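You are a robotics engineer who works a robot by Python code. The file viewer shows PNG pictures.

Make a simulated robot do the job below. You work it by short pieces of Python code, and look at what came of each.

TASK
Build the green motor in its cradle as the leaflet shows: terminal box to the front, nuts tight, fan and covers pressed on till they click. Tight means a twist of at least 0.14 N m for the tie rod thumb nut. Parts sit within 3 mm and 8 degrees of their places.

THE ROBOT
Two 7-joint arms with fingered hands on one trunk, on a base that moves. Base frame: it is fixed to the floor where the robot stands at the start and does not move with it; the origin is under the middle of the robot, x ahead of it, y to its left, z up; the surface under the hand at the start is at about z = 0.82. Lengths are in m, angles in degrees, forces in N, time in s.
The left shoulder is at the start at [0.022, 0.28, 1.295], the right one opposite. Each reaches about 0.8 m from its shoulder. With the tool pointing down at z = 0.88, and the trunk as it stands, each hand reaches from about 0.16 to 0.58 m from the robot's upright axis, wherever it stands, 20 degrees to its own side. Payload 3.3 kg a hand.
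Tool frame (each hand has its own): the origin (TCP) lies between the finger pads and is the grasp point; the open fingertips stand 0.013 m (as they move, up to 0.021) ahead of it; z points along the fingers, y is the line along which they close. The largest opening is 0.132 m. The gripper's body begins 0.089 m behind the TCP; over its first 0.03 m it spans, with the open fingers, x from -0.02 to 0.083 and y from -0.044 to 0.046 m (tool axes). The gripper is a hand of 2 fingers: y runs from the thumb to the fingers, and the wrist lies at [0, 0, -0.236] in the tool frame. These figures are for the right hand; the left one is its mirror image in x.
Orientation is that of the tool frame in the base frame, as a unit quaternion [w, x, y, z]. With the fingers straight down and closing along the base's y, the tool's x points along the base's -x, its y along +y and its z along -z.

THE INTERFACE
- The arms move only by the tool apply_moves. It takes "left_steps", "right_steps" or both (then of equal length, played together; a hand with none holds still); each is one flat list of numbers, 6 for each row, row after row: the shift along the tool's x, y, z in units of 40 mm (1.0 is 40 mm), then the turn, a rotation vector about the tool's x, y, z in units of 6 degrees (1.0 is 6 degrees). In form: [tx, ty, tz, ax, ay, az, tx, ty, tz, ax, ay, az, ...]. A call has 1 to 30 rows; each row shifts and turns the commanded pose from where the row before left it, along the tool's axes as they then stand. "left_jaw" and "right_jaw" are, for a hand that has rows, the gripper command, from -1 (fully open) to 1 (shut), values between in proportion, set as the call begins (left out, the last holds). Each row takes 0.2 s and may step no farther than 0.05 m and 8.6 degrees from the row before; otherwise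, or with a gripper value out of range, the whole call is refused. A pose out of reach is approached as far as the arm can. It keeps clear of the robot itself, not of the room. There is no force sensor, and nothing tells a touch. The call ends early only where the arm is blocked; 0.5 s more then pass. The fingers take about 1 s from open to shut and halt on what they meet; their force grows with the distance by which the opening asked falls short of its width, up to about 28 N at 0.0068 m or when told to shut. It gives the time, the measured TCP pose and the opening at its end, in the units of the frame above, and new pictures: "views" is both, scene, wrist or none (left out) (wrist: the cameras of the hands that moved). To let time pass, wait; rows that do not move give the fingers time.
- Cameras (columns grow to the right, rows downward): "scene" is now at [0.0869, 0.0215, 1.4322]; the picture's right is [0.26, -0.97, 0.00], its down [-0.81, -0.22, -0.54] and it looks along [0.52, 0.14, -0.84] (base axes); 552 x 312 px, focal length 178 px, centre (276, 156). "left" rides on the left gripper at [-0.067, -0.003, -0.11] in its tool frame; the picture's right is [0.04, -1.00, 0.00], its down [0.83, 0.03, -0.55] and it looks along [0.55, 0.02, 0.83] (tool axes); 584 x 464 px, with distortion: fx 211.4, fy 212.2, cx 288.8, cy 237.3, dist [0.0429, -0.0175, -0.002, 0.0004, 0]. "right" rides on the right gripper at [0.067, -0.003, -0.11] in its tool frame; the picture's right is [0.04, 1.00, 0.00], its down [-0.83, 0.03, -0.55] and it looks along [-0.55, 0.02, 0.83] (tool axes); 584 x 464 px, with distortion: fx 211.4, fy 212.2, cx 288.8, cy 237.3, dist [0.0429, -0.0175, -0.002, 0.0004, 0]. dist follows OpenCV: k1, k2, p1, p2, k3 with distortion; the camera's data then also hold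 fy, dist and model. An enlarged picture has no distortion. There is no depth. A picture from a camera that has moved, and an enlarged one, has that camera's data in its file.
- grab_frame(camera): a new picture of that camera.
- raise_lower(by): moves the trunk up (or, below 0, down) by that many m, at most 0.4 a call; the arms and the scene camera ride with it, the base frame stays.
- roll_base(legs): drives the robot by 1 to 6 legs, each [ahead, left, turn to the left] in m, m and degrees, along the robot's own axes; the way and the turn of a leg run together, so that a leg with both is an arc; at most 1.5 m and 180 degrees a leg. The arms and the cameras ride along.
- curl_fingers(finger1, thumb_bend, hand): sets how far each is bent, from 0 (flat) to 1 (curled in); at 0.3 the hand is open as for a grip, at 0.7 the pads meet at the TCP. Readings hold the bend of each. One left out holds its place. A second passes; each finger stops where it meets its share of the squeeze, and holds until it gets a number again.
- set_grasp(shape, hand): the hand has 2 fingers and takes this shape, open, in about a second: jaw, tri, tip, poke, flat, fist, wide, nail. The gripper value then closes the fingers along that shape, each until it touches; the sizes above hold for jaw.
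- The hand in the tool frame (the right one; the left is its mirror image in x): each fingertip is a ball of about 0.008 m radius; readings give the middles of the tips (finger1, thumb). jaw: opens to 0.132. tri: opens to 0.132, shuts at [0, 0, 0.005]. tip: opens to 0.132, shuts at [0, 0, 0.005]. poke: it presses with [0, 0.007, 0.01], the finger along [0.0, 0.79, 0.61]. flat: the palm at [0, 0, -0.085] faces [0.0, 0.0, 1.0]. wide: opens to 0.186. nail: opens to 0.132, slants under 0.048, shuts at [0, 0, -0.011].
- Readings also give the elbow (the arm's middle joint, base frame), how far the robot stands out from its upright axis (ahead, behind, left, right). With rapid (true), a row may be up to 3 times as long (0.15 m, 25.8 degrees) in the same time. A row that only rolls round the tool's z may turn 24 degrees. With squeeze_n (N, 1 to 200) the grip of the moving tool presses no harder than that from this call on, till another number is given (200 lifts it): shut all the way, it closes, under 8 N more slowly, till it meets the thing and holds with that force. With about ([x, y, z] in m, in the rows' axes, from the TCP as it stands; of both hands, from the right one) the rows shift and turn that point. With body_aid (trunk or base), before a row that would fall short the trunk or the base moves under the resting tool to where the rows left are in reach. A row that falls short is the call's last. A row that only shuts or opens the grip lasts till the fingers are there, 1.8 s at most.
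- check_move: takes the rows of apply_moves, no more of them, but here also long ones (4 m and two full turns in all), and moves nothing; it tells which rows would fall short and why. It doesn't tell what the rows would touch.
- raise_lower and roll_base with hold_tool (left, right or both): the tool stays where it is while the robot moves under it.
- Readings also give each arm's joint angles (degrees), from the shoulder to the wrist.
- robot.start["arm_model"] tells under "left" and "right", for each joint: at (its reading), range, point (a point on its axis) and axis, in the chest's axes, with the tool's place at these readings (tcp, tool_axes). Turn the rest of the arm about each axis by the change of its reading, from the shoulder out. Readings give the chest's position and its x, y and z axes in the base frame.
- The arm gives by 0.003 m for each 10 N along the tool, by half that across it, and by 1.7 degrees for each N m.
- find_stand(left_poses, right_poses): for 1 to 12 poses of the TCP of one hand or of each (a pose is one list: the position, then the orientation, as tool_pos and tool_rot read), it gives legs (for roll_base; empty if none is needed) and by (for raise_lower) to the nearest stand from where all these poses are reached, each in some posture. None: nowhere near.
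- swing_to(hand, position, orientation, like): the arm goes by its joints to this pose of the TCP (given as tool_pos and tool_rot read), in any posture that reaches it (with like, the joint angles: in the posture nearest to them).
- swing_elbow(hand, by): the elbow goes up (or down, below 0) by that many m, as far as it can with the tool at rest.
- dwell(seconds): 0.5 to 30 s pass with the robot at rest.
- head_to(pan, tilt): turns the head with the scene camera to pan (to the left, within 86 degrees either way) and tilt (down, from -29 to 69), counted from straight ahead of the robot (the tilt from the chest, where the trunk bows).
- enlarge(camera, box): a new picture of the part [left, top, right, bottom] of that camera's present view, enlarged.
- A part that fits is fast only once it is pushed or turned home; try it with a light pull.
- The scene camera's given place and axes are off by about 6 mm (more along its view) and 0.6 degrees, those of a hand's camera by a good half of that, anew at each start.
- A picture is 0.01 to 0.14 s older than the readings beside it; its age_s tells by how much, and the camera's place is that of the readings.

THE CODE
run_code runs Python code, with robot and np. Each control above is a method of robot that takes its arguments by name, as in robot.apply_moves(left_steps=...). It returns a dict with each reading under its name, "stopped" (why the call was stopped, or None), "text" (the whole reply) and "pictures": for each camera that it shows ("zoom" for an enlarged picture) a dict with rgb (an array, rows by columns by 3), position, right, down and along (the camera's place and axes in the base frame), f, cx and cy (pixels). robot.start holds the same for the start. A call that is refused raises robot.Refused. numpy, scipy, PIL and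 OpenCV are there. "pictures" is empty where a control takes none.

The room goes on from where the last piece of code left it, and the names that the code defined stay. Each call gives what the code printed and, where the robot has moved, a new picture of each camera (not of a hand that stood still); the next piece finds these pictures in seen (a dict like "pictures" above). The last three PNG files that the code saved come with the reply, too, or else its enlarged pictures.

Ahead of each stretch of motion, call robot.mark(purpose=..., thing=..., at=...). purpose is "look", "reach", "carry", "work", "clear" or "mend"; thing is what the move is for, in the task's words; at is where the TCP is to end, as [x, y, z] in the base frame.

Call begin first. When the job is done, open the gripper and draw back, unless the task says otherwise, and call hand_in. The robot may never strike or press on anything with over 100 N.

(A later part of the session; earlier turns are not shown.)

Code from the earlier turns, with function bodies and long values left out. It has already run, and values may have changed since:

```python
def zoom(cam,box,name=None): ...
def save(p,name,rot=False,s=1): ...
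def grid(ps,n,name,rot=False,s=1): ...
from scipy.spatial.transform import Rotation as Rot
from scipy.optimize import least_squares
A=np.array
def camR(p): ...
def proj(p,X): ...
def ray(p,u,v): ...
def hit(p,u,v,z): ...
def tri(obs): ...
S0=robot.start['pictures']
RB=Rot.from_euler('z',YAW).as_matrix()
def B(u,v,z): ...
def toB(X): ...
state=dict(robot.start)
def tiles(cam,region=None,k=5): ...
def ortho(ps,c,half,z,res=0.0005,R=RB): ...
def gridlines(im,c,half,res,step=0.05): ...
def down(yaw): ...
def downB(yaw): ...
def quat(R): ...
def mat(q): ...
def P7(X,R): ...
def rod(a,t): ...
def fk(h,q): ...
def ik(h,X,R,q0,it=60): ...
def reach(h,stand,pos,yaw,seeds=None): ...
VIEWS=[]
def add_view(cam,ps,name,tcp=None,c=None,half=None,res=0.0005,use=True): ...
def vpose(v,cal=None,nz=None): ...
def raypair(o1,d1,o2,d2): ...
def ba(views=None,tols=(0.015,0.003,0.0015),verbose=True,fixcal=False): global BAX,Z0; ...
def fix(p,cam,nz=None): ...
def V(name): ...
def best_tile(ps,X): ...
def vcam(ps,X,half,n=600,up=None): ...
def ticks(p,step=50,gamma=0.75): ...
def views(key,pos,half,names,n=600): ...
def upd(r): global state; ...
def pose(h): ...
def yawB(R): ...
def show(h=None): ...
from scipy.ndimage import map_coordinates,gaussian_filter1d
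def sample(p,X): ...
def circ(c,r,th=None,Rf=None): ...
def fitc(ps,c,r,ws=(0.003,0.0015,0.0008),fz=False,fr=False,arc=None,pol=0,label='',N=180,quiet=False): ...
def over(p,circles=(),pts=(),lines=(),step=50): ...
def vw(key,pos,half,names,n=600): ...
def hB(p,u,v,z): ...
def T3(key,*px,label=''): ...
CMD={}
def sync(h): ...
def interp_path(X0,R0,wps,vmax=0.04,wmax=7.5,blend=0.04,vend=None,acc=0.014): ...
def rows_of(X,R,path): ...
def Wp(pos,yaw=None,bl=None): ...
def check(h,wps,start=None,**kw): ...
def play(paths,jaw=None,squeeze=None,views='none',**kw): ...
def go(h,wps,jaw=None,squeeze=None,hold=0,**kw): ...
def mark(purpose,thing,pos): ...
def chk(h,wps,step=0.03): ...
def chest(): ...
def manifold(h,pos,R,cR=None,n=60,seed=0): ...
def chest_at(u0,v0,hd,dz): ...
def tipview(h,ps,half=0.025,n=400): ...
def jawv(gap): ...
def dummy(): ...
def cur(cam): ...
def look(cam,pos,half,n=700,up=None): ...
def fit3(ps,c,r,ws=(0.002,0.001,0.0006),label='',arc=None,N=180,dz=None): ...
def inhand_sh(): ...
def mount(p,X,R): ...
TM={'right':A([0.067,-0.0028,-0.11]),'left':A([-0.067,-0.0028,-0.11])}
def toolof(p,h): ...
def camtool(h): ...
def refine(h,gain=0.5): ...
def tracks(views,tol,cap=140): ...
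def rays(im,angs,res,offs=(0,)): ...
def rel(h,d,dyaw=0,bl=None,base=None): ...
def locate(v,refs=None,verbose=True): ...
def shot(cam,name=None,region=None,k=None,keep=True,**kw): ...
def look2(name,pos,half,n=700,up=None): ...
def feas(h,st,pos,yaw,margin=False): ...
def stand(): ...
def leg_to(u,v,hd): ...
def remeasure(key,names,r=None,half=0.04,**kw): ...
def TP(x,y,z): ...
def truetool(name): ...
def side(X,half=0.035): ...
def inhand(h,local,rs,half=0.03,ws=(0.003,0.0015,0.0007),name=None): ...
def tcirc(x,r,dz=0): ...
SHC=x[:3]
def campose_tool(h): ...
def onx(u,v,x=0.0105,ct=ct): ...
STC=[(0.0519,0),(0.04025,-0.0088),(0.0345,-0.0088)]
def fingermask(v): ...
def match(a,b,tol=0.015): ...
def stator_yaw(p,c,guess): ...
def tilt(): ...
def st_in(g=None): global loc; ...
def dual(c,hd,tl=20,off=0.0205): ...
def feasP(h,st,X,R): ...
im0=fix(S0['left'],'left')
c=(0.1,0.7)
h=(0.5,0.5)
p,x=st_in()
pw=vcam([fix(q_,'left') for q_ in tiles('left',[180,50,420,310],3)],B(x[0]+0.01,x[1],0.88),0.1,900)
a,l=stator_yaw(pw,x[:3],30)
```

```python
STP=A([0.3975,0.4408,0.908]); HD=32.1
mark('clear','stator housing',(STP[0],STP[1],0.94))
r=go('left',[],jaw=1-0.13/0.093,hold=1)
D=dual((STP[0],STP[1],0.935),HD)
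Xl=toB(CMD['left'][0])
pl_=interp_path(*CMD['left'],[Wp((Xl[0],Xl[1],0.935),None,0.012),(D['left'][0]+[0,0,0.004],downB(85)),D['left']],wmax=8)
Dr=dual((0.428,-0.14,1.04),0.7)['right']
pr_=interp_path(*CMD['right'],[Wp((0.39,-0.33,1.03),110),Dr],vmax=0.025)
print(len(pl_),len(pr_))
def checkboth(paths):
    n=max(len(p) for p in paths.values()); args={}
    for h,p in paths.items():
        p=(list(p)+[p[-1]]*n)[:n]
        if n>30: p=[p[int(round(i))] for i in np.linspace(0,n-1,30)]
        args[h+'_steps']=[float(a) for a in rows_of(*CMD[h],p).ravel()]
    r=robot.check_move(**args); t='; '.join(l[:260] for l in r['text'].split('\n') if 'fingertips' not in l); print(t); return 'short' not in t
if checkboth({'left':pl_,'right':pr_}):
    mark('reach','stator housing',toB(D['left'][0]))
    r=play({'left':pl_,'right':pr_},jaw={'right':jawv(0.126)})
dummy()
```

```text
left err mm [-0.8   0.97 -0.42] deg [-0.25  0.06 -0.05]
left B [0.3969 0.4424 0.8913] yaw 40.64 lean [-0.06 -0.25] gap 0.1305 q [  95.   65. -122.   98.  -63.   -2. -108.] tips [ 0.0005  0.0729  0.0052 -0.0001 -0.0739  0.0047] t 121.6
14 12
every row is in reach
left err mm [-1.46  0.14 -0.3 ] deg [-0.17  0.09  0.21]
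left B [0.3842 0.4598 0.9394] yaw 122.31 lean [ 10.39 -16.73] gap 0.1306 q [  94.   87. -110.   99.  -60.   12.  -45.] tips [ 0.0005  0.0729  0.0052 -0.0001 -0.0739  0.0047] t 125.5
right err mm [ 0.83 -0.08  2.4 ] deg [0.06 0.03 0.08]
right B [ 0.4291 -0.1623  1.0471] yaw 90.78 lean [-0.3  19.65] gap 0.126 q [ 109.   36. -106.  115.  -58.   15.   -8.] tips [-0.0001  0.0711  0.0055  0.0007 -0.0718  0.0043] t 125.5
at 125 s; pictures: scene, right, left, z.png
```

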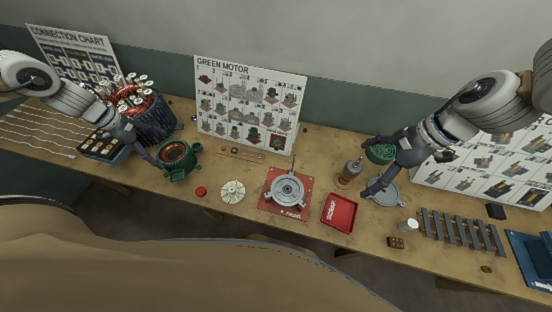

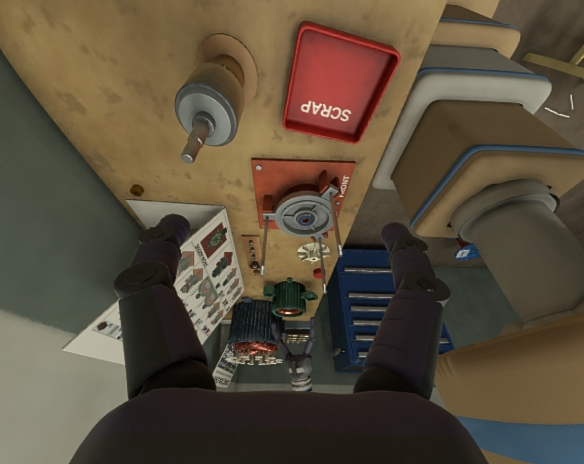

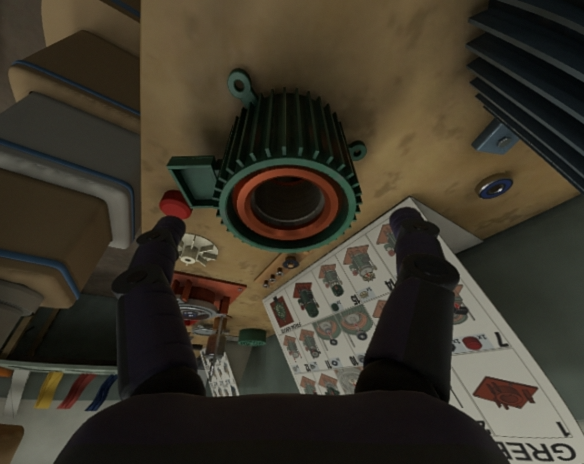

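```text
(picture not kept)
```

```python
shot('right','ro0_right',region=[130,10,450,330],k=4)
dd=0.365; u0,v0=STP[0]-dd*np.cos(np.radians(HD)),STP[1]-dd*np.sin(np.radians(HD)); print(u0,v0,leg_to(u0,v0,HD))
r=upd(robot.roll_base(legs=[leg_to(u0,v0,HD)],hold_tool='left')); sync('left'); sync('right'); show(); print(stand())
dummy()
```

```text
locate ro0_right feat 226 pts 140 nz(B mm) [ 0.52  0.48 -0.25] [-0.05  0.01 -0.09] sd [0.25 0.23 0.23 0.04 0.04 0.02]
0.08830049869551998 0.24683951847589977 [0.09512815293831003, 0.25223807473878473, 31.400000000000002]
left B [0.3819 0.4596 0.9408] yaw 122.31 lean [ 10.29 -16.51] gap 0.1306 q [  90.   13. -106.   97.  -54.    0.   -6.] tips [ 0.0005  0.0729  0.0052 -0.0001 -0.0739  0.0047] t 131.5
right B [0.47   0.3095 1.0464] yaw 122.20 lean [-10.51  16.57] gap 0.126 q [ 109.   36. -106.  116.  -58.   15.   -7.] tips [-0.0001  0.0711  0.0055  0.0007 -0.0718  0.0043] t 131.5
(np.float64(0.09119477240045902), np.float64(0.24395350681395928), 31.800000000000004)
at 131 s; pictures: scene, right, z.png
```

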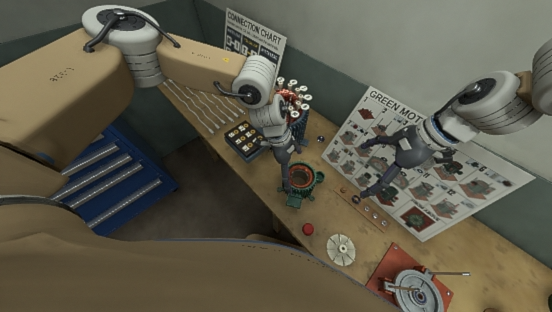

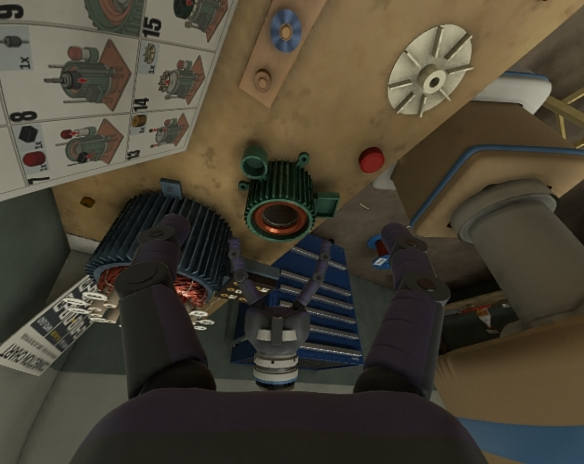

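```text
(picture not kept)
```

```python
EXCL=[(A([0.42,0.45]),0.14)]
nl=shot('left','d0_left',region=[60,0,584,400],k=3); nr=shot('right','d0_right',region=[30,0,520,380],k=3.3); ns=shot('scene','d0_scene',region=[230,70,500,300],k=6,c=(0.51,0.4),half=(0.25,0.4))
EXCL=[]
ps=[look2(k,STP+[0,0,-0.035],0.1,900) for k in (nl,nr,ns)]
x=fit3(ps,STP,STC[:1],ws=(0.003,0.0015,0.0007)); STP=x[:3]
la=[stator_yaw(ps[0],STP,152),stator_yaw(ps[1],STP,272),stator_yaw(ps[1],STP,32),stator_yaw(ps[2],STP,272)]
grid([over(p,[l for a,l in la],lines=[tcirc(x,0.0519)]) for p in ps],3,'a.png',s=0.66)
for k in (nl,nr): X,R=truetool(k); print(k,X,toB(CMD[k[3:]][0]),np.degrees(Rot.from_matrix(R@CMD[k[3:]][1].T).as_rotvec()))
D0=dual((STP[0],STP[1],0.935),HD); D1=dual((STP[0],STP[1],0.883),HD); D2=dual((STP[0],STP[1],1.07),HD)
checkboth({h:interp_path(*CMD[h],[D0[h],D1[h]]) for h in D0})
```

```text
locate d0_left feat 18 pts 0 nz(B mm) [-0.13  0.08  0.35] [ 0.04 -0.01 -0.06] sd [0.52 0.68 0.48 0.08 0.08 0.08]
locate d0_right feat 524 pts 86 nz(B mm) [ 0.71 -0.87 -1.44] [-0.02  0.01 -0.05] sd [0.25 0.17 0.14 0.03 0.04 0.02]
locate d0_scene feat 1652 pts 312 nz(B mm) [-0.01 -0.5   0.08] [0.03 0.02 0.02] sd [0.28 0.37 0.18 0.02 0.03 0.02]
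 c [0.3977 0.4407 0.908 ] lean deg (u,v) [ 0.06 -0.05] med 0.07 inl 0.80 n 333
lug [0.3358 0.473  0.826 ] r 0.0698 ang 152.52
lug [0.4003 0.3706 0.826 ] r 0.0702 ang 272.10
lug [0.4498 0.4863 0.826 ] r 0.0692 ang 41.21
lug [0.3999 0.3708 0.826 ] r 0.0700 ang 271.82
d0_left [0.3833 0.4584 0.9396] [0.3819 0.4596 0.9408] [ 0.1063 -0.0656  0.0393]
d0_right [0.4706 0.3088 1.0468] [0.47   0.3095 1.0464] [0.0863 0.0097 0.0361]
every row is in reach
at 131 s; pictures: scene, a.png
```

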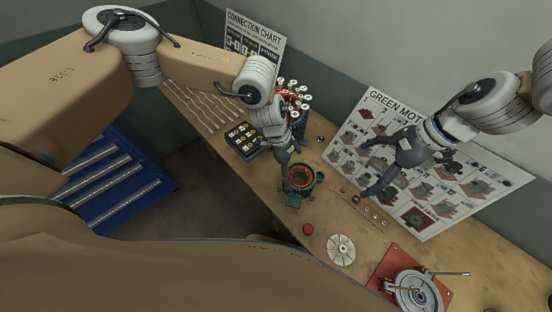

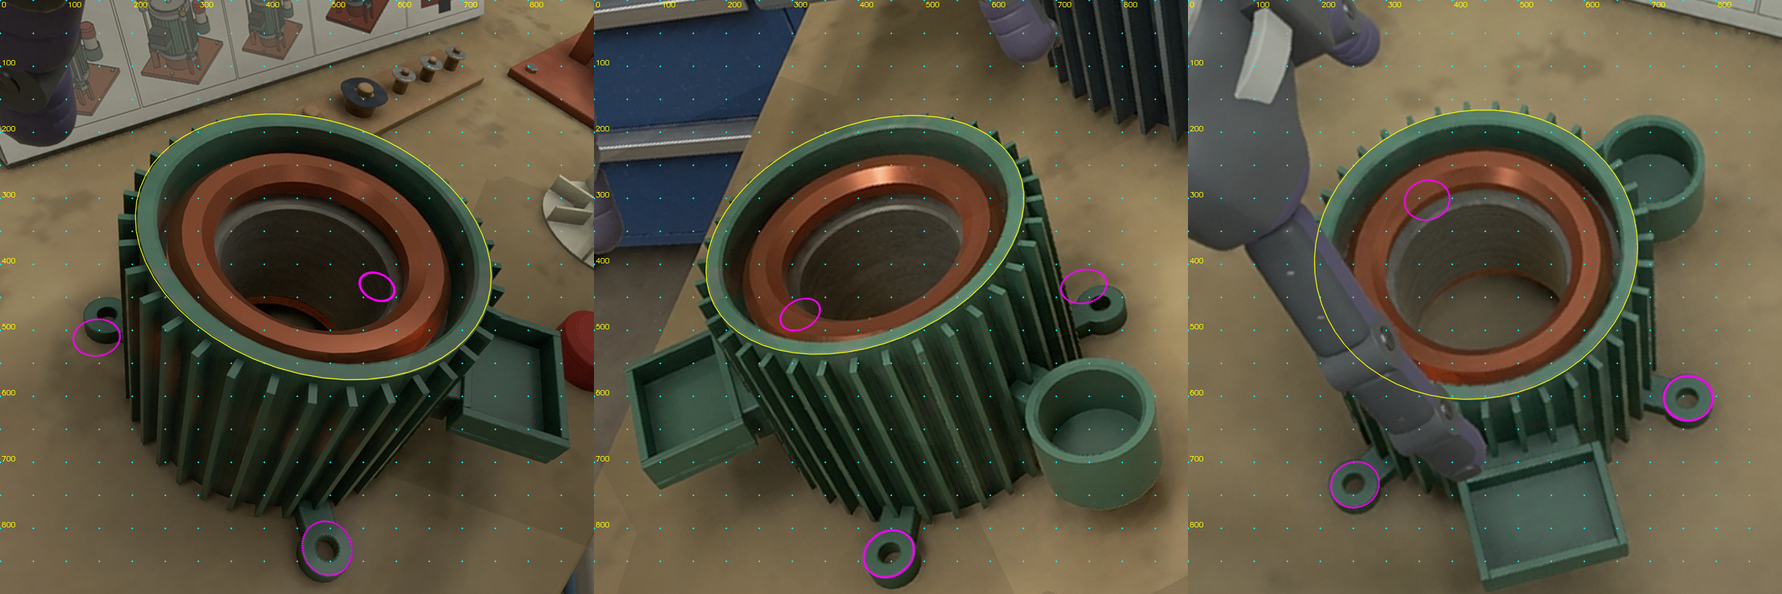

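```python
HD=32.2
for k in (nl,nr):
    h=k[3:]; X,R=truetool(k); CMD[h]=((B(*X)*2+CMD[h][0])/3,CMD[h][1])
D0=dual((STP[0],STP[1],0.937),HD); D1=dual((STP[0],STP[1],0.887),HD)
mark('reach','stator housing',toB(D1['right'][0]))
pr_=interp_path(*CMD['right'],[D0['right']+(0.02,),D1['right']],vmax=0.025,acc=0.008,vend=0.003)
pl_=interp_path(*CMD['left'],[D0['left']+(0.002,),D1['left']],vmax=0.015,acc=0.005,vend=0.003)
pl_=[CMD['left']]*(len(pr_)-len(pl_))+pl_
r=play({'left':pl_,'right':pr_},jaw={'left':1-0.126/0.093}); print(tilt())
ps=[look(k,STP+[0,0,-0.02],0.09,900) for k in ('left','right','scene')]
for k,p in zip(('left','right'),ps):
    x=fit3([p],STP,STC[:1],ws=(0.003,0.0015,0.0007)); X,R=camtool(k); ball=X+toB(R@A([0,0,0.005])); print(k,'ball centre rel stator',Rot.from_euler('z',-HD,degrees=True).apply(ball-x[:3]))
grid([over(p) for p in ps],3,'a.png',s=0.66)
```

```text
left err mm [0.33 2.18 0.5 ] deg [-0.02  0.11  0.12]
left B [0.3862 0.4617 0.8922] yaw 122.32 lean [ 10.37 -16.58] gap 0.1264 q [  84.   11. -109.   91.  -50.   -2.  -12.] tips [-0.0001  0.0711  0.0067 -0.0002 -0.0709  0.0052] t 134.8
right err mm [-1.83  3.93  0.6 ] deg [-0.02  0.06  0.04]
right B [0.4077 0.4259 0.8923] yaw 122.24 lean [-10.51  16.55] gap 0.126 q [  87.    8. -113.   90.  -46.    0.   -9.] tips [-0.0001  0.0711  0.0055  0.0007 -0.0718  0.0043] t 134.8
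[0.0098 0.0063]
 c [0.3976 0.4409 0.908 ] lean deg (u,v) [ 0.01 -0.01] med 0.03 inl 0.97 n 118
left ball centre rel stator [ 0.0013  0.0216 -0.0216]
 c [0.3967 0.4418 0.9086] lean deg (u,v) [ 0.08 -0.01] med 0.03 inl 0.99 n 145
right ball centre rel stator [ 0.0008 -0.0186 -0.0203]
at 135 s; pictures: scene, right, left, a.png
```

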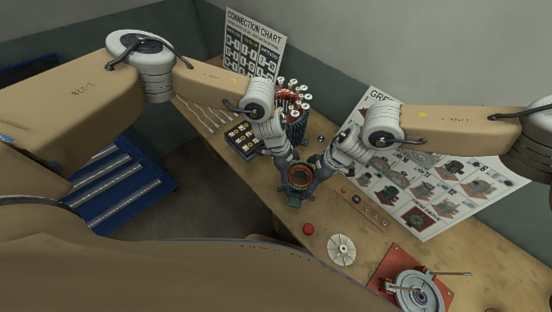

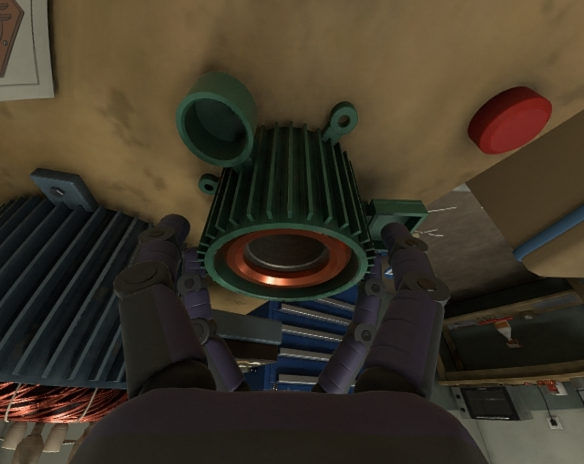

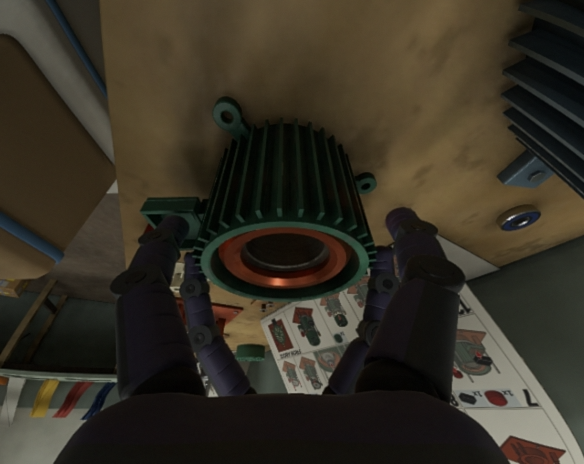

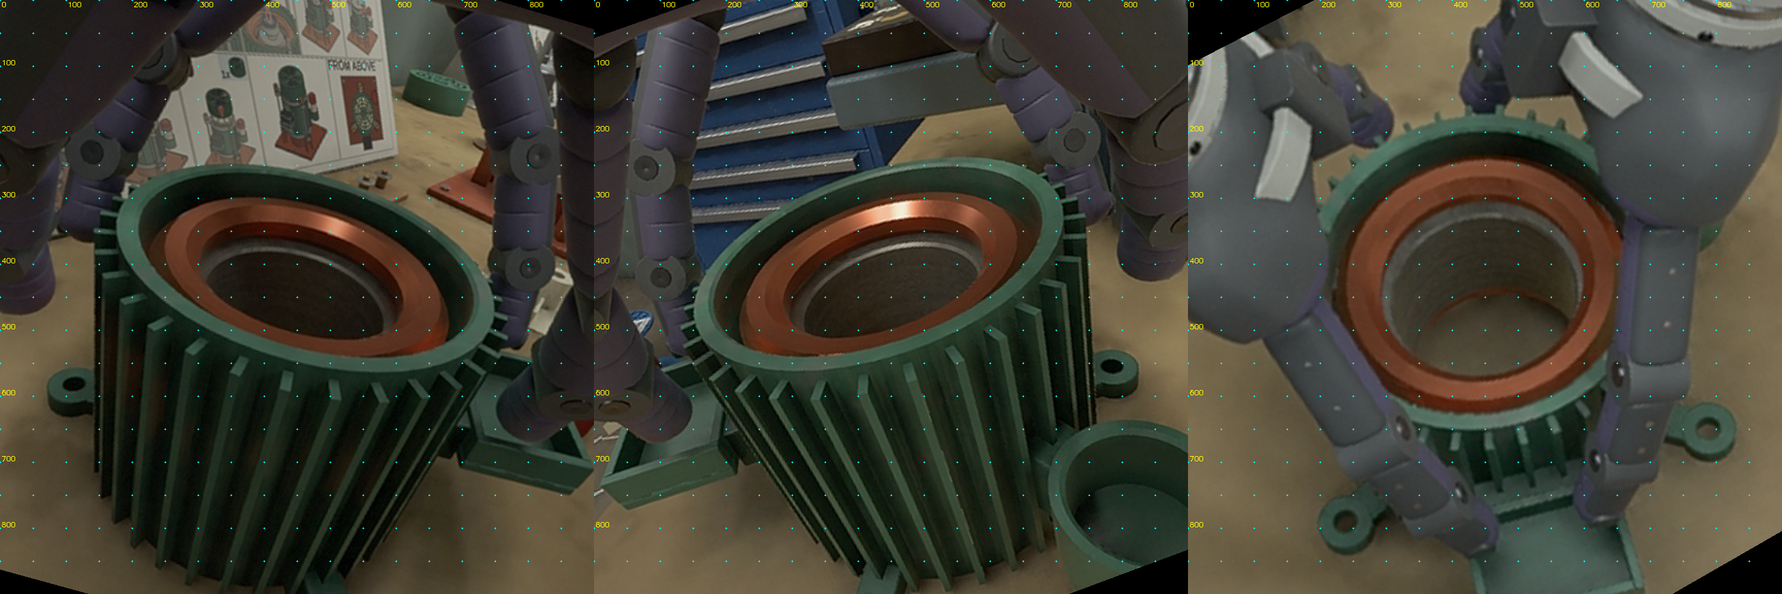

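```python
def both(dl,dr=None,hd=0,hold=0,jaw=None,squeeze=None,**kw):
    Rz=Rot.from_euler('z',hd,degrees=True); dr=dl if dr is None else dr
    a=Rz.apply(dl); b=Rz.apply(dr); m=(a+b)/2; L=max(np.linalg.norm(a),np.linalg.norm(b),1e-6)
    s=[X[0]/L for X,_ in interp_path(np.zeros(3),np.eye(3),[(A([L,0,0]),None)],**kw)]+[1]*hold
    return play({'left':[rel('left',a*t) for t in s],'right':[rel('right',b*t) for t in s]},jaw=jaw,squeeze=squeeze)
r=both((-0.0012,-0.0014,0.0003),(-0.0008,-0.0014,-0.0009),HD)
r=play({h:[CMD[h]]*5 for h in ('left','right')},jaw={'left':1,'right':1},squeeze=200); print(tilt())
def dual_state(c,hd):
    out=[]
    for k in ('left','right'):
        X,R=camtool(k); ball=X+toB(R@A([0,0,0.005])); p=look(k,ball+[0,0,0.0],0.095,900); best=None
        off=Rot.from_euler('z',hd,degrees=True).apply([0,-0.02 if k=='left' else 0.02,0])
        for dz in np.arange(0.006,0.027,0.001):
            cc=ball+off+[0,0,dz]; ci,_=sample(p,circ(cc,0.0512)); co,_=sample(p,circ(cc,0.0527)); s=np.abs(ci-co).sum(1).clip(0,50).mean()
            if best is None or s>best[0]: best=(s,cc)
        x=fit3([p],best[1],STC[:1],ws=(0.003,0.0015,0.0007),label=k); print('   ball rel stator',Rot.from_euler('z',-hd,degrees=True).apply(ball-x[:3])); out.append((p,x))
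    return out
o=dual_state(STP,HD)
mark('carry','stator housing',(SHC[0],SHC[1]+0.022,0.944))
r=both((0,0,0.02),vmax=0.004,acc=0.0015,hold=2); print(tilt())
o=dual_state(STP,HD)
grid([over(p,lines=[tcirc(x,0.0519)]) for p,x in o],2,'a.png',s=0.7)
```

```text
left err mm [ 0.94  2.15 -0.2 ] deg [-0.02  0.11  0.12]
left B [0.3865 0.4599 0.8918] yaw 122.32 lean [ 10.37 -16.58] gap 0.1264 q [  84.   11. -109.   91.  -50.   -2.  -12.] tips [-0.0001  0.0711  0.0067 -0.0002 -0.0709  0.0052] t 135.4
right err mm [-2.01  3.19  0.5 ] deg [-0.01  0.08  0.  ]
right B [0.4076 0.4235 0.8913] yaw 122.20 lean [-10.51  16.57] gap 0.126 q [  87.    8. -114.   90.  -46.   -0.   -9.] tips [-0.0001  0.0711  0.0055  0.0007 -0.0718  0.0043] t 135.4
left err mm [0.48 2.38 0.1 ] deg [ 0.16 -0.02  0.16]
left B [0.3861 0.4601 0.8921] yaw 122.36 lean [ 10.51 -16.4 ] gap 0.098 q [  84.   11. -109.   91.  -50.   -3.  -12.] tips [-0.0001  0.0579  0.0052  0.0002 -0.0577  0.0063] t 138.0
right err mm [-1.92  2.75  0.6 ] deg [ 0.08  0.01 -0.02]
right B [0.4077 0.4231 0.8914] yaw 122.18 lean [-10.45  16.66] gap 0.098 q [  87.    8. -114.   90.  -46.   -0.   -9.] tips [-0.0005  0.0567  0.0054 -0.0006 -0.0586  0.0052] t 138.0
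[0.0096 0.006 ]
left c [0.3976 0.4398 0.9082] lean deg (u,v) [-0.09 -0.13] med 0.04 inl 0.99 n 134
   ball rel stator [-0.0001  0.0203 -0.0218]
right c [0.3961 0.4417 0.9076] lean deg (u,v) [ 0.1  -0.03] med 0.02 inl 1.00 n 137
   ball rel stator [-0.0006 -0.0205 -0.0215]
left err mm [-0.6   1.42  0.1 ] deg [0.14 0.16 0.28]
left B [0.385  0.4591 0.9121] yaw 122.48 lean [ 10.37 -16.4 ] gap 0.0975 q [  87.   12. -107.   94.  -52.   -2.   -9.] tips [ 0.      0.0568  0.0064 -0.0003 -0.0587  0.0049] t 140.0
right err mm [-0.51  3.   -1.5 ] deg [-0.02  0.06  0.04]
right B [0.4091 0.4233 0.9093] yaw 122.24 lean [-10.51  16.55] gap 0.0978 q [  90.    9. -112.   93.  -48.    0.   -7.] tips [-0.0005  0.0567  0.0054 -0.0006 -0.0586  0.0052] t 140.0
[0.0113 0.0072]
left c [0.3972 0.4399 0.9276] lean deg (u,v) [ 0.88 -1.13] med 0.05 inl 0.95 n 127
   ball rel stator [-0.0009  0.021  -0.0203]
right c [0.3965 0.4424 0.9238] lean deg (u,v) [0.85 0.63] med 0.10 inl 0.83 n 110
   ball rel stator [-0.0001 -0.021  -0.0189]
at 140 s; pictures: scene, right, left, a.png
```

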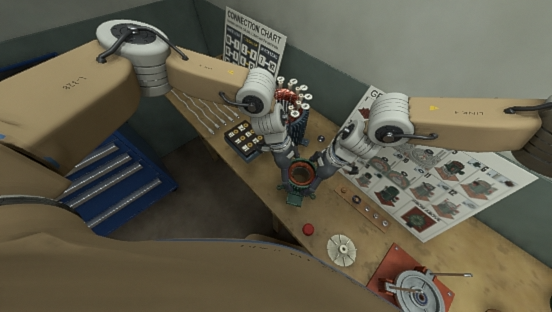

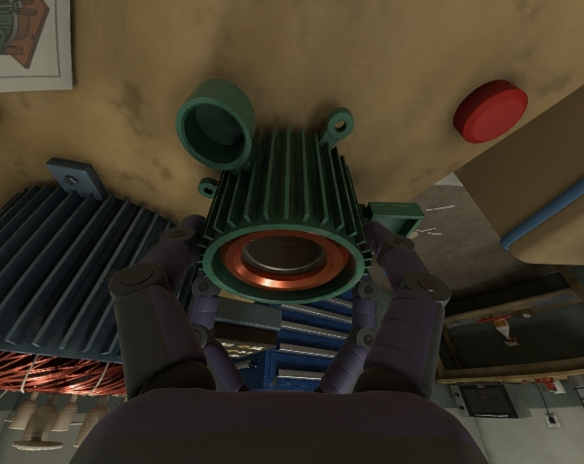

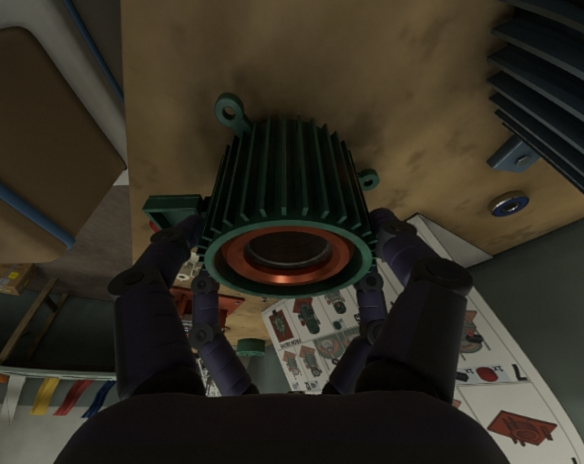

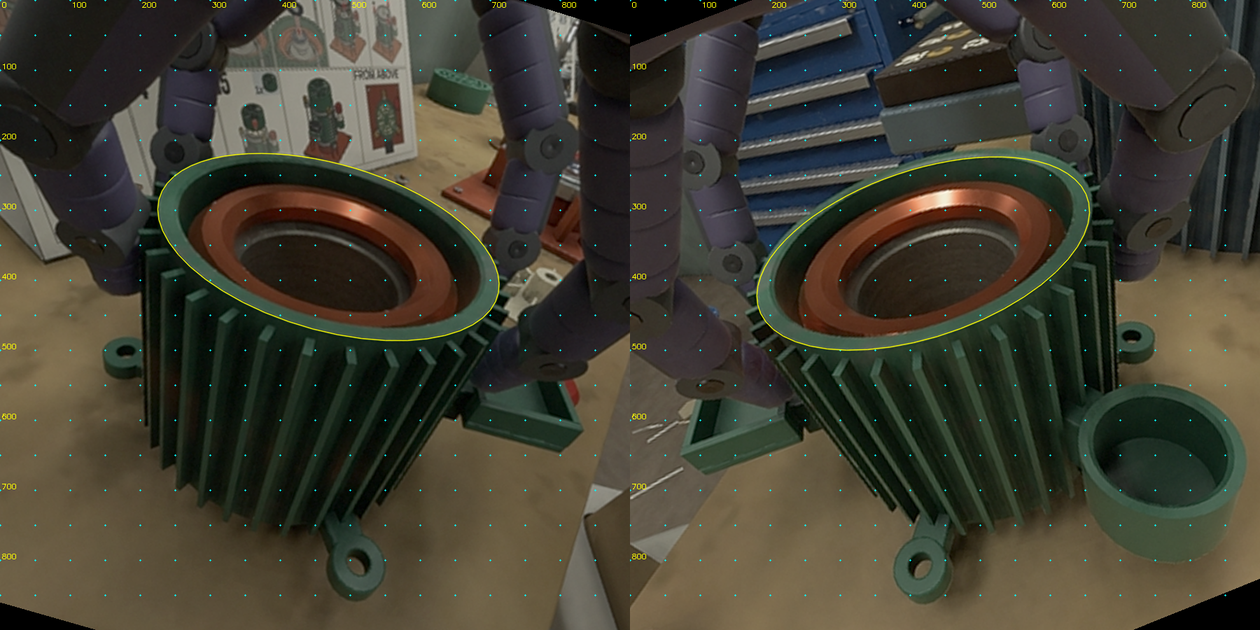

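```python
r=both((0,0,0.035),vmax=0.009,acc=0.003); print(tilt())
def dual_state(hd,g=None):
    out=[]
    for k in ('left','right'):
        X,R=camtool(k); ball=X+toB(R@A([0,0,0.005])); p=look(k,ball,0.1,900)
        if g is None: c0=ball+Rot.from_euler('z',hd,degrees=True).apply([0,-0.021 if k=='left' else 0.021,0.0203])
        else: c0=X+toB(R@g[k])
        x=fit3([p],c0,STC[:1],ws=(0.0025,0.0012,0.0006),label=k); print('   ball rel stator',Rot.from_euler('z',-hd,degrees=True).apply(ball-x[:3])); out.append((p,x)); INH[k]=R.T@RB@(x[:3]-X)
    return out
INH={}
o=dual_state(HD)
grid([over(p,lines=[tcirc(x,0.0519)]) for p,x in o],2,'a.png',s=0.7)
```

```text
left err mm [-0.68  1.13  0.3 ] deg [0.06 0.22 0.16]
left B [0.3849 0.4589 0.9473] yaw 122.36 lean [ 10.28 -16.5 ] gap 0.0975 q [  91.   13. -104.   98.  -56.    0.   -6.] tips [ 0.      0.0568  0.0064 -0.0003 -0.0587  0.0049] t 141.5
right err mm [-1.74  1.46  1.2 ] deg [-0.16  0.02  0.16]
right B [0.4079 0.4218 0.947 ] yaw 122.36 lean [-10.51  16.4 ] gap 0.0978 q [  94.   10. -109.   96.  -52.    2.   -4.] tips [-0.0005  0.0567  0.0054 -0.0006 -0.0586  0.0052] t 141.5
[0.0113 0.0071]
left c [0.3977 0.4409 0.9623] lean deg (u,v) [ 0.82 -1.13] med 0.04 inl 0.96 n 114
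   ball rel stator [-0.0008  0.0209 -0.0202]
right c [0.3973 0.4422 0.9623] lean deg (u,v) [ 0.77 -1.17] med 0.03 inl 1.00 n 133
   ball rel stator [-0.0007 -0.0202 -0.0207]
at 142 s; pictures: scene, right, left, a.png
```

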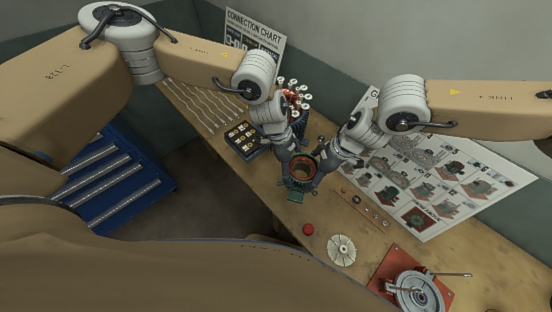

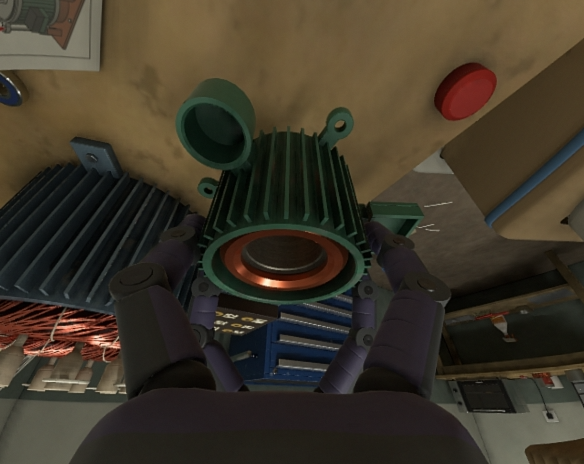

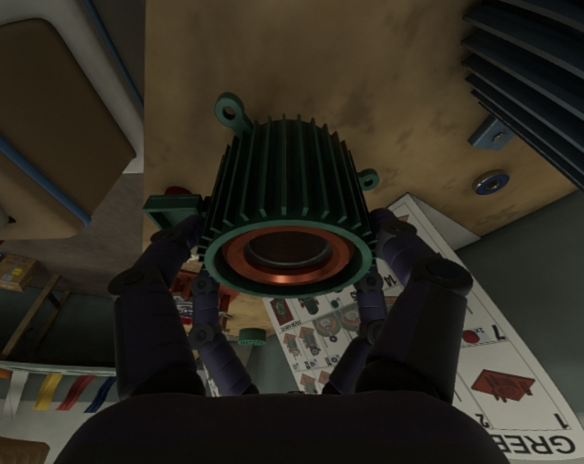

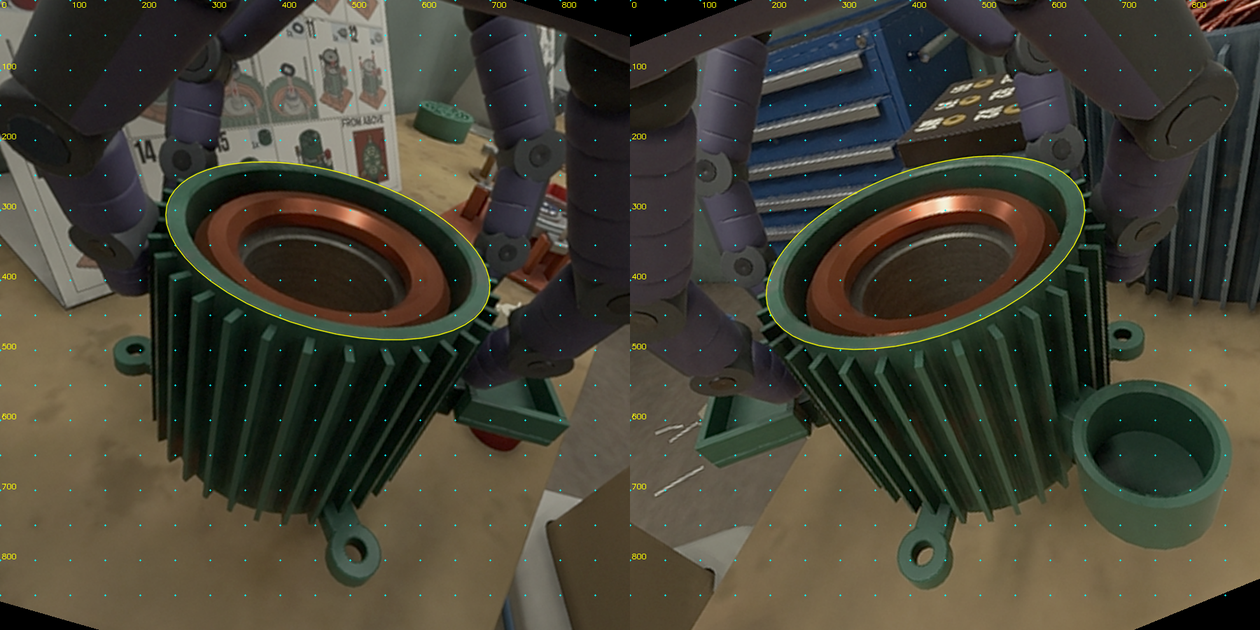

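```python
def rigid(c,d,rv,hold=0,views='none',via=None,**kw):
    """move both hands as one: rotate by rv (deg, bench axes) about c, shift by d"""
    c=B(*c); d=RB@A(d,float); rv=RB@np.radians(rv)
    wps=([(RB@A(via[0],float),Rot.from_rotvec(rv).as_matrix(),via[1])] if via else [])+[(d,Rot.from_rotvec(rv).as_matrix())]
    path=interp_path(np.zeros(3),np.eye(3),wps,**kw); path+=[path[-1]]*hold
    return play({h:[(c+t+Q@(CMD[h][0]-c),Q@CMD[h][1]) for t,Q in path] for h in ('left','right')})
def level_rv(x): return A([np.degrees(x[4]),-np.degrees(x[3]),0])
xm=(o[0][1]+o[1][1])/2
r=rigid(xm[:3],(0,0,1.10-xm[2]),level_rv(xm),vmax=0.02,acc=0.004)
o=dual_state(HD,INH); xm=(o[0][1]+o[1][1])/2
u0,v0,h0=stand(); relb=Rot.from_euler('z',-h0,degrees=True).apply([xm[0]-u0,xm[1]-v0,0]); h1=h0-(32.2-0.3)
tgt=SHC-Rot.from_euler('z',h1,degrees=True).apply(relb); print(relb,tgt,h1,leg_to(tgt[0],tgt[1],h1))
dummy()
```

```text
left err mm [-0.74  2.44 -0.65] deg [0.19 0.01 0.08]
left B [0.3851 0.4598 1.0836] yaw 122.28 lean [ 11.2  -17.46] gap 0.0974 q [106.  16. -94. 103. -65.  14.   3.] tips [ 0.      0.0568  0.0064 -0.0003 -0.0587  0.0049] t 144.1
right err mm [-2.19  2.88 -0.34] deg [0.13 0.01 0.31]
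right B [0.4076 0.4229 1.0838] yaw 122.51 lean [-9.78 15.56] gap 0.0972 q [109.  12. -98. 100. -63.  17.   4.] tips [ 0.0005  0.0563  0.0056  0.0004 -0.0587  0.0052] t 144.1
left c [0.399  0.4404 1.0983] lean deg (u,v) [ 0.79 -1.6 ] med 0.03 inl 0.99 n 106
   ball rel stator [-0.0011  0.0216 -0.0195]
right c [0.3975 0.4416 1.0998] lean deg (u,v) [ 0.95 -1.71] med 0.04 inl 1.00 n 153
   ball rel stator [-0.0011 -0.0201 -0.0202]
[0.3649 0.0058 0.    ] [0.0244 0.0146 0.8701] -0.09999999999999787 [-0.1285391010046624, -0.20494256104652547, -31.900000000000002]
at 144 s; pictures: scene, right, left, z.png
```

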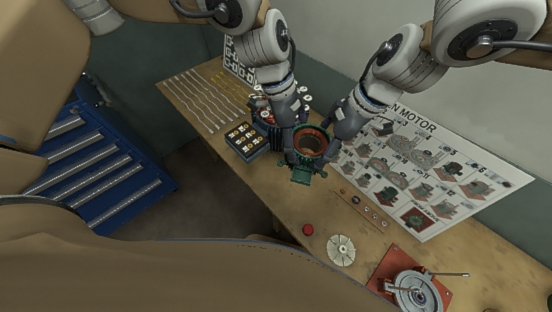

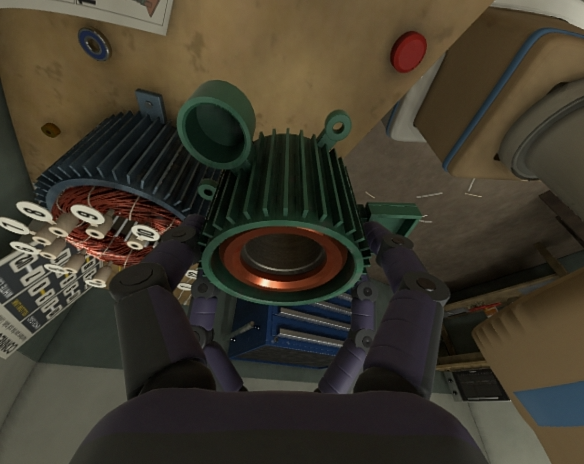

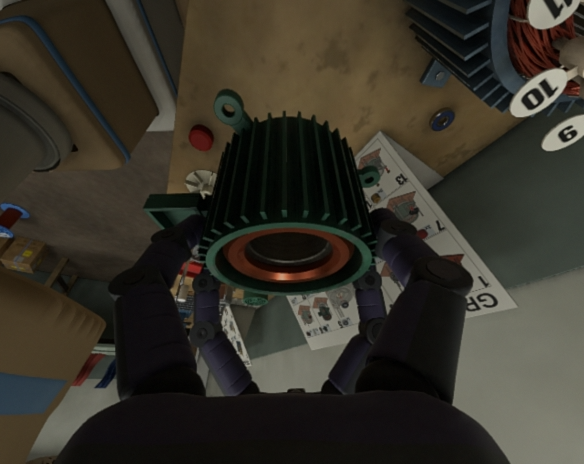

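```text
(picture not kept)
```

```python
def roll(u,v,hd,**kw):
    """roll the base; the tracked commands ride along"""
    x0,y0,h0=state['robot x, y, heading']
    r=upd(robot.roll_base(legs=[leg_to(u,v,hd)],**kw)); x1,y1,h1=state['robot x, y, heading']
    Q=Rot.from_euler('z',h1-h0,degrees=True).as_matrix()
    for h in CMD:
        X,R=CMD[h]; CMD[h]=(A([x1,y1,0])+Q@(X-A([x0,y0,0])),Q@R)
        if kw.get('hold_tool') in (h,'both'): sync(h)
        print(h,'err',toB(pose(h)[0]-CMD[h][0])*1e3)
    print('stand',np.round(stand(),4)); return r
r=roll(tgt[0],tgt[1],h1); show()
o=dual_state(0.3,INH); xm=(o[0][1]+o[1][1])/2
dummy()
```

```text
left err [ 4.1917  1.4005 -0.554 ]
right err [3.6402 1.7082 0.2602]
stand [0.0208 0.0107 0.    ]
left B [0.3879 0.0383 1.0837] yaw 90.59 lean [  0.35 -20.83] gap 0.0973 q [106.  16. -94. 103. -65.  14.   3.] tips [-0.0002  0.0561  0.0056 -0.0003 -0.0587  0.0049] t 146.5
right B [ 0.3881 -0.0058  1.0844] yaw 90.63 lean [-0.03 18.45] gap 0.0968 q [109.  12. -98. 100. -63.  17.   4.] tips [ 0.0005  0.0563  0.0056  0.0004 -0.0587  0.0052] t 146.5
left c [0.3901 0.0132 1.0989] lean deg (u,v) [-0.21 -1.71] med 0.04 inl 0.99 n 105
   ball rel stator [-0.0012  0.0216 -0.0195]
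right c [0.3886 0.0161 1.0994] lean deg (u,v) [-0.17 -1.82] med 0.04 inl 1.00 n 144
   ball rel stator [-0.0012 -0.0203 -0.0199]
at 146 s; pictures: scene, right, left, z.png
```

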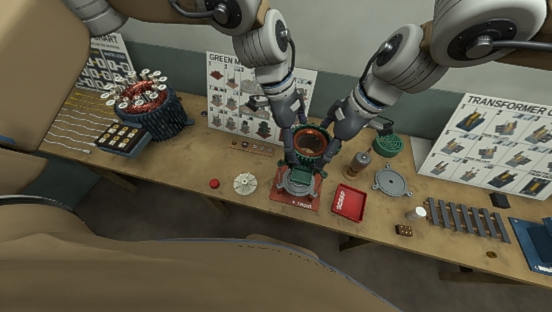

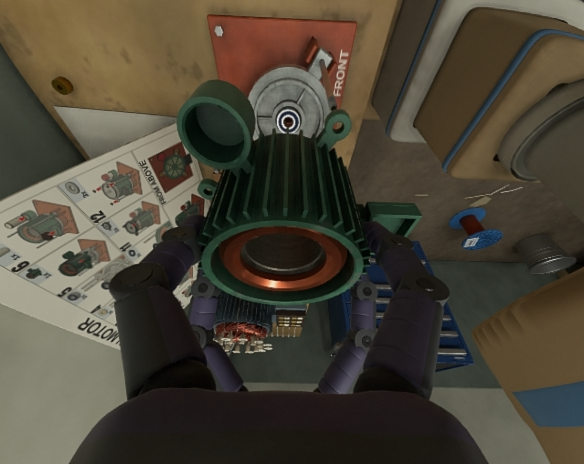

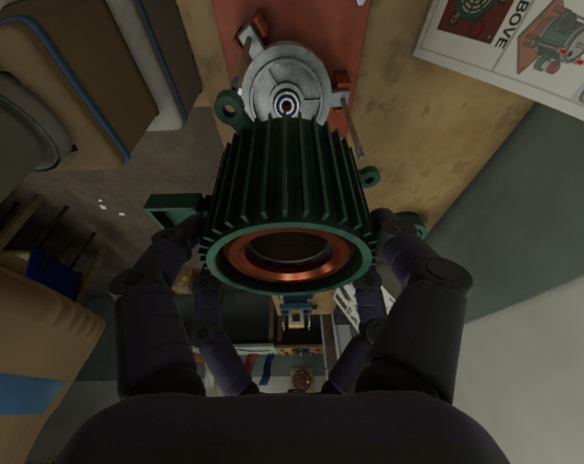

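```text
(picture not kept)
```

```python
def edges(p,c0,F,rr,w,arc=(0,358),N=120,pol=0):
    th=np.radians(np.linspace(*arc,N)); s=np.linspace(-w*1.3,w*1.3,53); ds=s[1]-s[0]
    e=np.stack([np.cos(th),np.sin(th),0*th],1)@F.T
    col,ok=sample(p,(c0+(rr+s)[None,:,None]*e[:,None,:])@RB.T); pix=np.linalg.norm(B(*c0)-p['position'])/p['f']
    g=gaussian_filter1d(np.sqrt(gaussian_filter1d(col,1.0,axis=0))*10,max(0.8*pix/ds,1),axis=1,order=1,mode='nearest'); m=np.linalg.norm(g,axis=2) if pol==0 else np.maximum(pol*g.sum(2),0)
    i=np.clip((m*np.exp(-0.5*(s/w)**2)).argmax(1),1,51); a=np.arange(N)
    for _ in range(4): i=np.clip(i+(m[a,np.minimum(i+1,52)]>m[a,i])-(m[a,i-1]>m[a,i])*1,1,51)
    y0,y1,y2=m[a,i-1],m[a,i],m[a,i+1]; good=ok.all(1)&(y1>=y0)&(y1>=y2)&(y1>0.25*np.percentile(y1,75))
    si=s[i]+ds*np.clip(0.5*(y0-y2)/(y0-2*y1+y2-1e-9),-1,1); return (c0+(rr+si)[:,None]*e)[good]
def F6(x): return Rot.from_rotvec([-x[4],x[3],0]).as_matrix()@Rot.from_euler('z',x[5]).as_matrix()
def fit6(obs,x,ws=(0.002,0.001,0.0005),label='',prior=(1,1,1,0.3,0.3,0.3)):
    """obs: list of (picture, local centre, radius[, arc]); x = centre, lean u, lean v, yaw"""
    x=A(x,float); x0=x.copy()
    for w in ws:
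        O=[];D=[];C=[];RR=[]
        for p,lc,rr,*ar in obs:
            F=F6(x); E=edges(p,x[:3]+F@A(lc),F,rr,min(w,rr*0.35),*ar); o=toB(p['position']); n=len(E)
            O.append(np.tile(o,(n,1))); D.append(E-o); C.append(np.tile(lc,(n,1))); RR+=[rr]*n
        O,D,C=map(np.concatenate,(O,D,C)); RR=A(RR)
        def res(x):
            F=F6(x); o=(O-x[:3])@F-C; d=D@F; Q=o+d*(-o[:,2]/d[:,2])[:,None]; return np.r_[(np.hypot(Q[:,0],Q[:,1])-RR)*1e3,(x-x0)/A(prior)*0.1]
        s_=least_squares(res,x,loss='cauchy',f_scale=w*1e3/4,x_scale=[.001]*3+[.02]*3); x=s_.x
    print(label,'c',x[:3],'lean,yaw',np.round(np.degrees(x[3:]),2),'med %.2f inl %.2f n %d'%(np.median(abs(s_.fun)),np.mean(abs(s_.fun)<0.3),len(O))); return x
def pol(r,a,z): return A([r*np.cos(np.radians(a)),r*np.sin(np.radians(a)),z])
def ring6(x,lc,r):
    F=F6(x); th=np.linspace(0,2*np.pi,50); return x[:3]+(A(lc)+r*np.stack([np.cos(th),np.sin(th),0*th],1))@F.T
def rodline(s6,a): return [s6[:3]+F6(s6)@pol(0.07,a,z) for z in (0,0.117)]
SH6=np.r_[SHC,0,0,np.radians(0.3)]
def stator_vs_rods(g,rimarc=True):
    out={}
    for k,a in (('left',120),('right',-120)):
        ts=[fix(q_,k) for q_ in tiles(k,[170,20,400,320],3.5)]; x0=g[k]
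        ptop=vcam(ts,B(*x0[:3]),0.07,700); Xl=x0[:3]+F6(x0)@pol(0.07,a,-0.082); plug=look(k,Xl,0.02,500); Xb=x0[:3]+F6(x0)@pol(0.07,0,-0.082); pb=vcam(ts,B(*Xb),0.02,400)
        x=fit6([(ptop,(0,0,0),0.0519),(plug,pol(0.07,a,-0.082),0.0085),(plug,pol(0.07,a,-0.082),0.0043)],x0,label=k+' stator')
        psh=vcam(ts,B(*SHC),0.075,700); xs=fit3([psh],SHC,[(0.0559,0),(0.0418,0.004),(0.0134,0.005),(0.009,0.005)],ws=(0.003,0.0015,0.0006),label='   shield')
        s6=np.r_[xs[:3],0,0,SH6[5]]
        off=[x[:3]+F6(x)@pol(0.07,b,-0.09)-(s6[:3]+F6(s6)@pol(0.07,b,0.117)) for b in (0,120,-120)]; print('   lug bottom - rod tip mm (B,L,R)',np.round(A(off)*1e3,1).tolist())
        L=[ring6(x,(0,0,0),0.0519)]+[ring6(x,pol(0.07,b,-0.082),r_) for b in (0,a) for r_ in (0.0085,0.0043)]+[rodline(s6,b) for b in (0,120,-120)]+[ring6(s6,(0,0,0),0.0559)]
        out[k]=dict(x=x,s=s6,off=A(off),im=[over(vcam(ts,B(*((Xl+Xb)/2+[0,0,-0.01])),0.085,700),lines=L),over(look(k,Xl+[0,0,-0.012],0.025,700),lines=L)])
    return out
O_=stator_vs_rods({k:np.r_[o[i][1],np.radians(0.4)] for i,k in enumerate(('left','right'))})
grid(O_['left']['im']+O_['right']['im'],2,'a.png')
```

```text
left stator c [0.3901 0.0128 1.0987] lean,yaw [-0.15 -1.6   0.7 ] med 0.10 inl 0.85 n 289
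   shield c [0.3895 0.0176 0.8695] lean deg (u,v) [-1.83 25.55] med 0.28 inl 0.51 n 437
   lug bottom - rod tip mm (B,L,R) [[0.8, -1.8, 22.5], [0.3, -2.6, 23.9], [1.2, -2.5, 20.5]]
right stator c [0.3887 0.0162 1.0993] lean,yaw [-0.19 -1.73  0.09] med 0.08 inl 0.90 n 331
   shield c [0.3885 0.0184 0.8696] lean deg (u,v) [-0.18  0.22] med 0.07 inl 0.98 n 529
   lug bottom - rod tip mm (B,L,R) [[0.5, 0.2, 23.0], [0.7, 0.6, 24.5], [0.2, 0.6, 20.8]]
at 146 s; pictures: a.png
```

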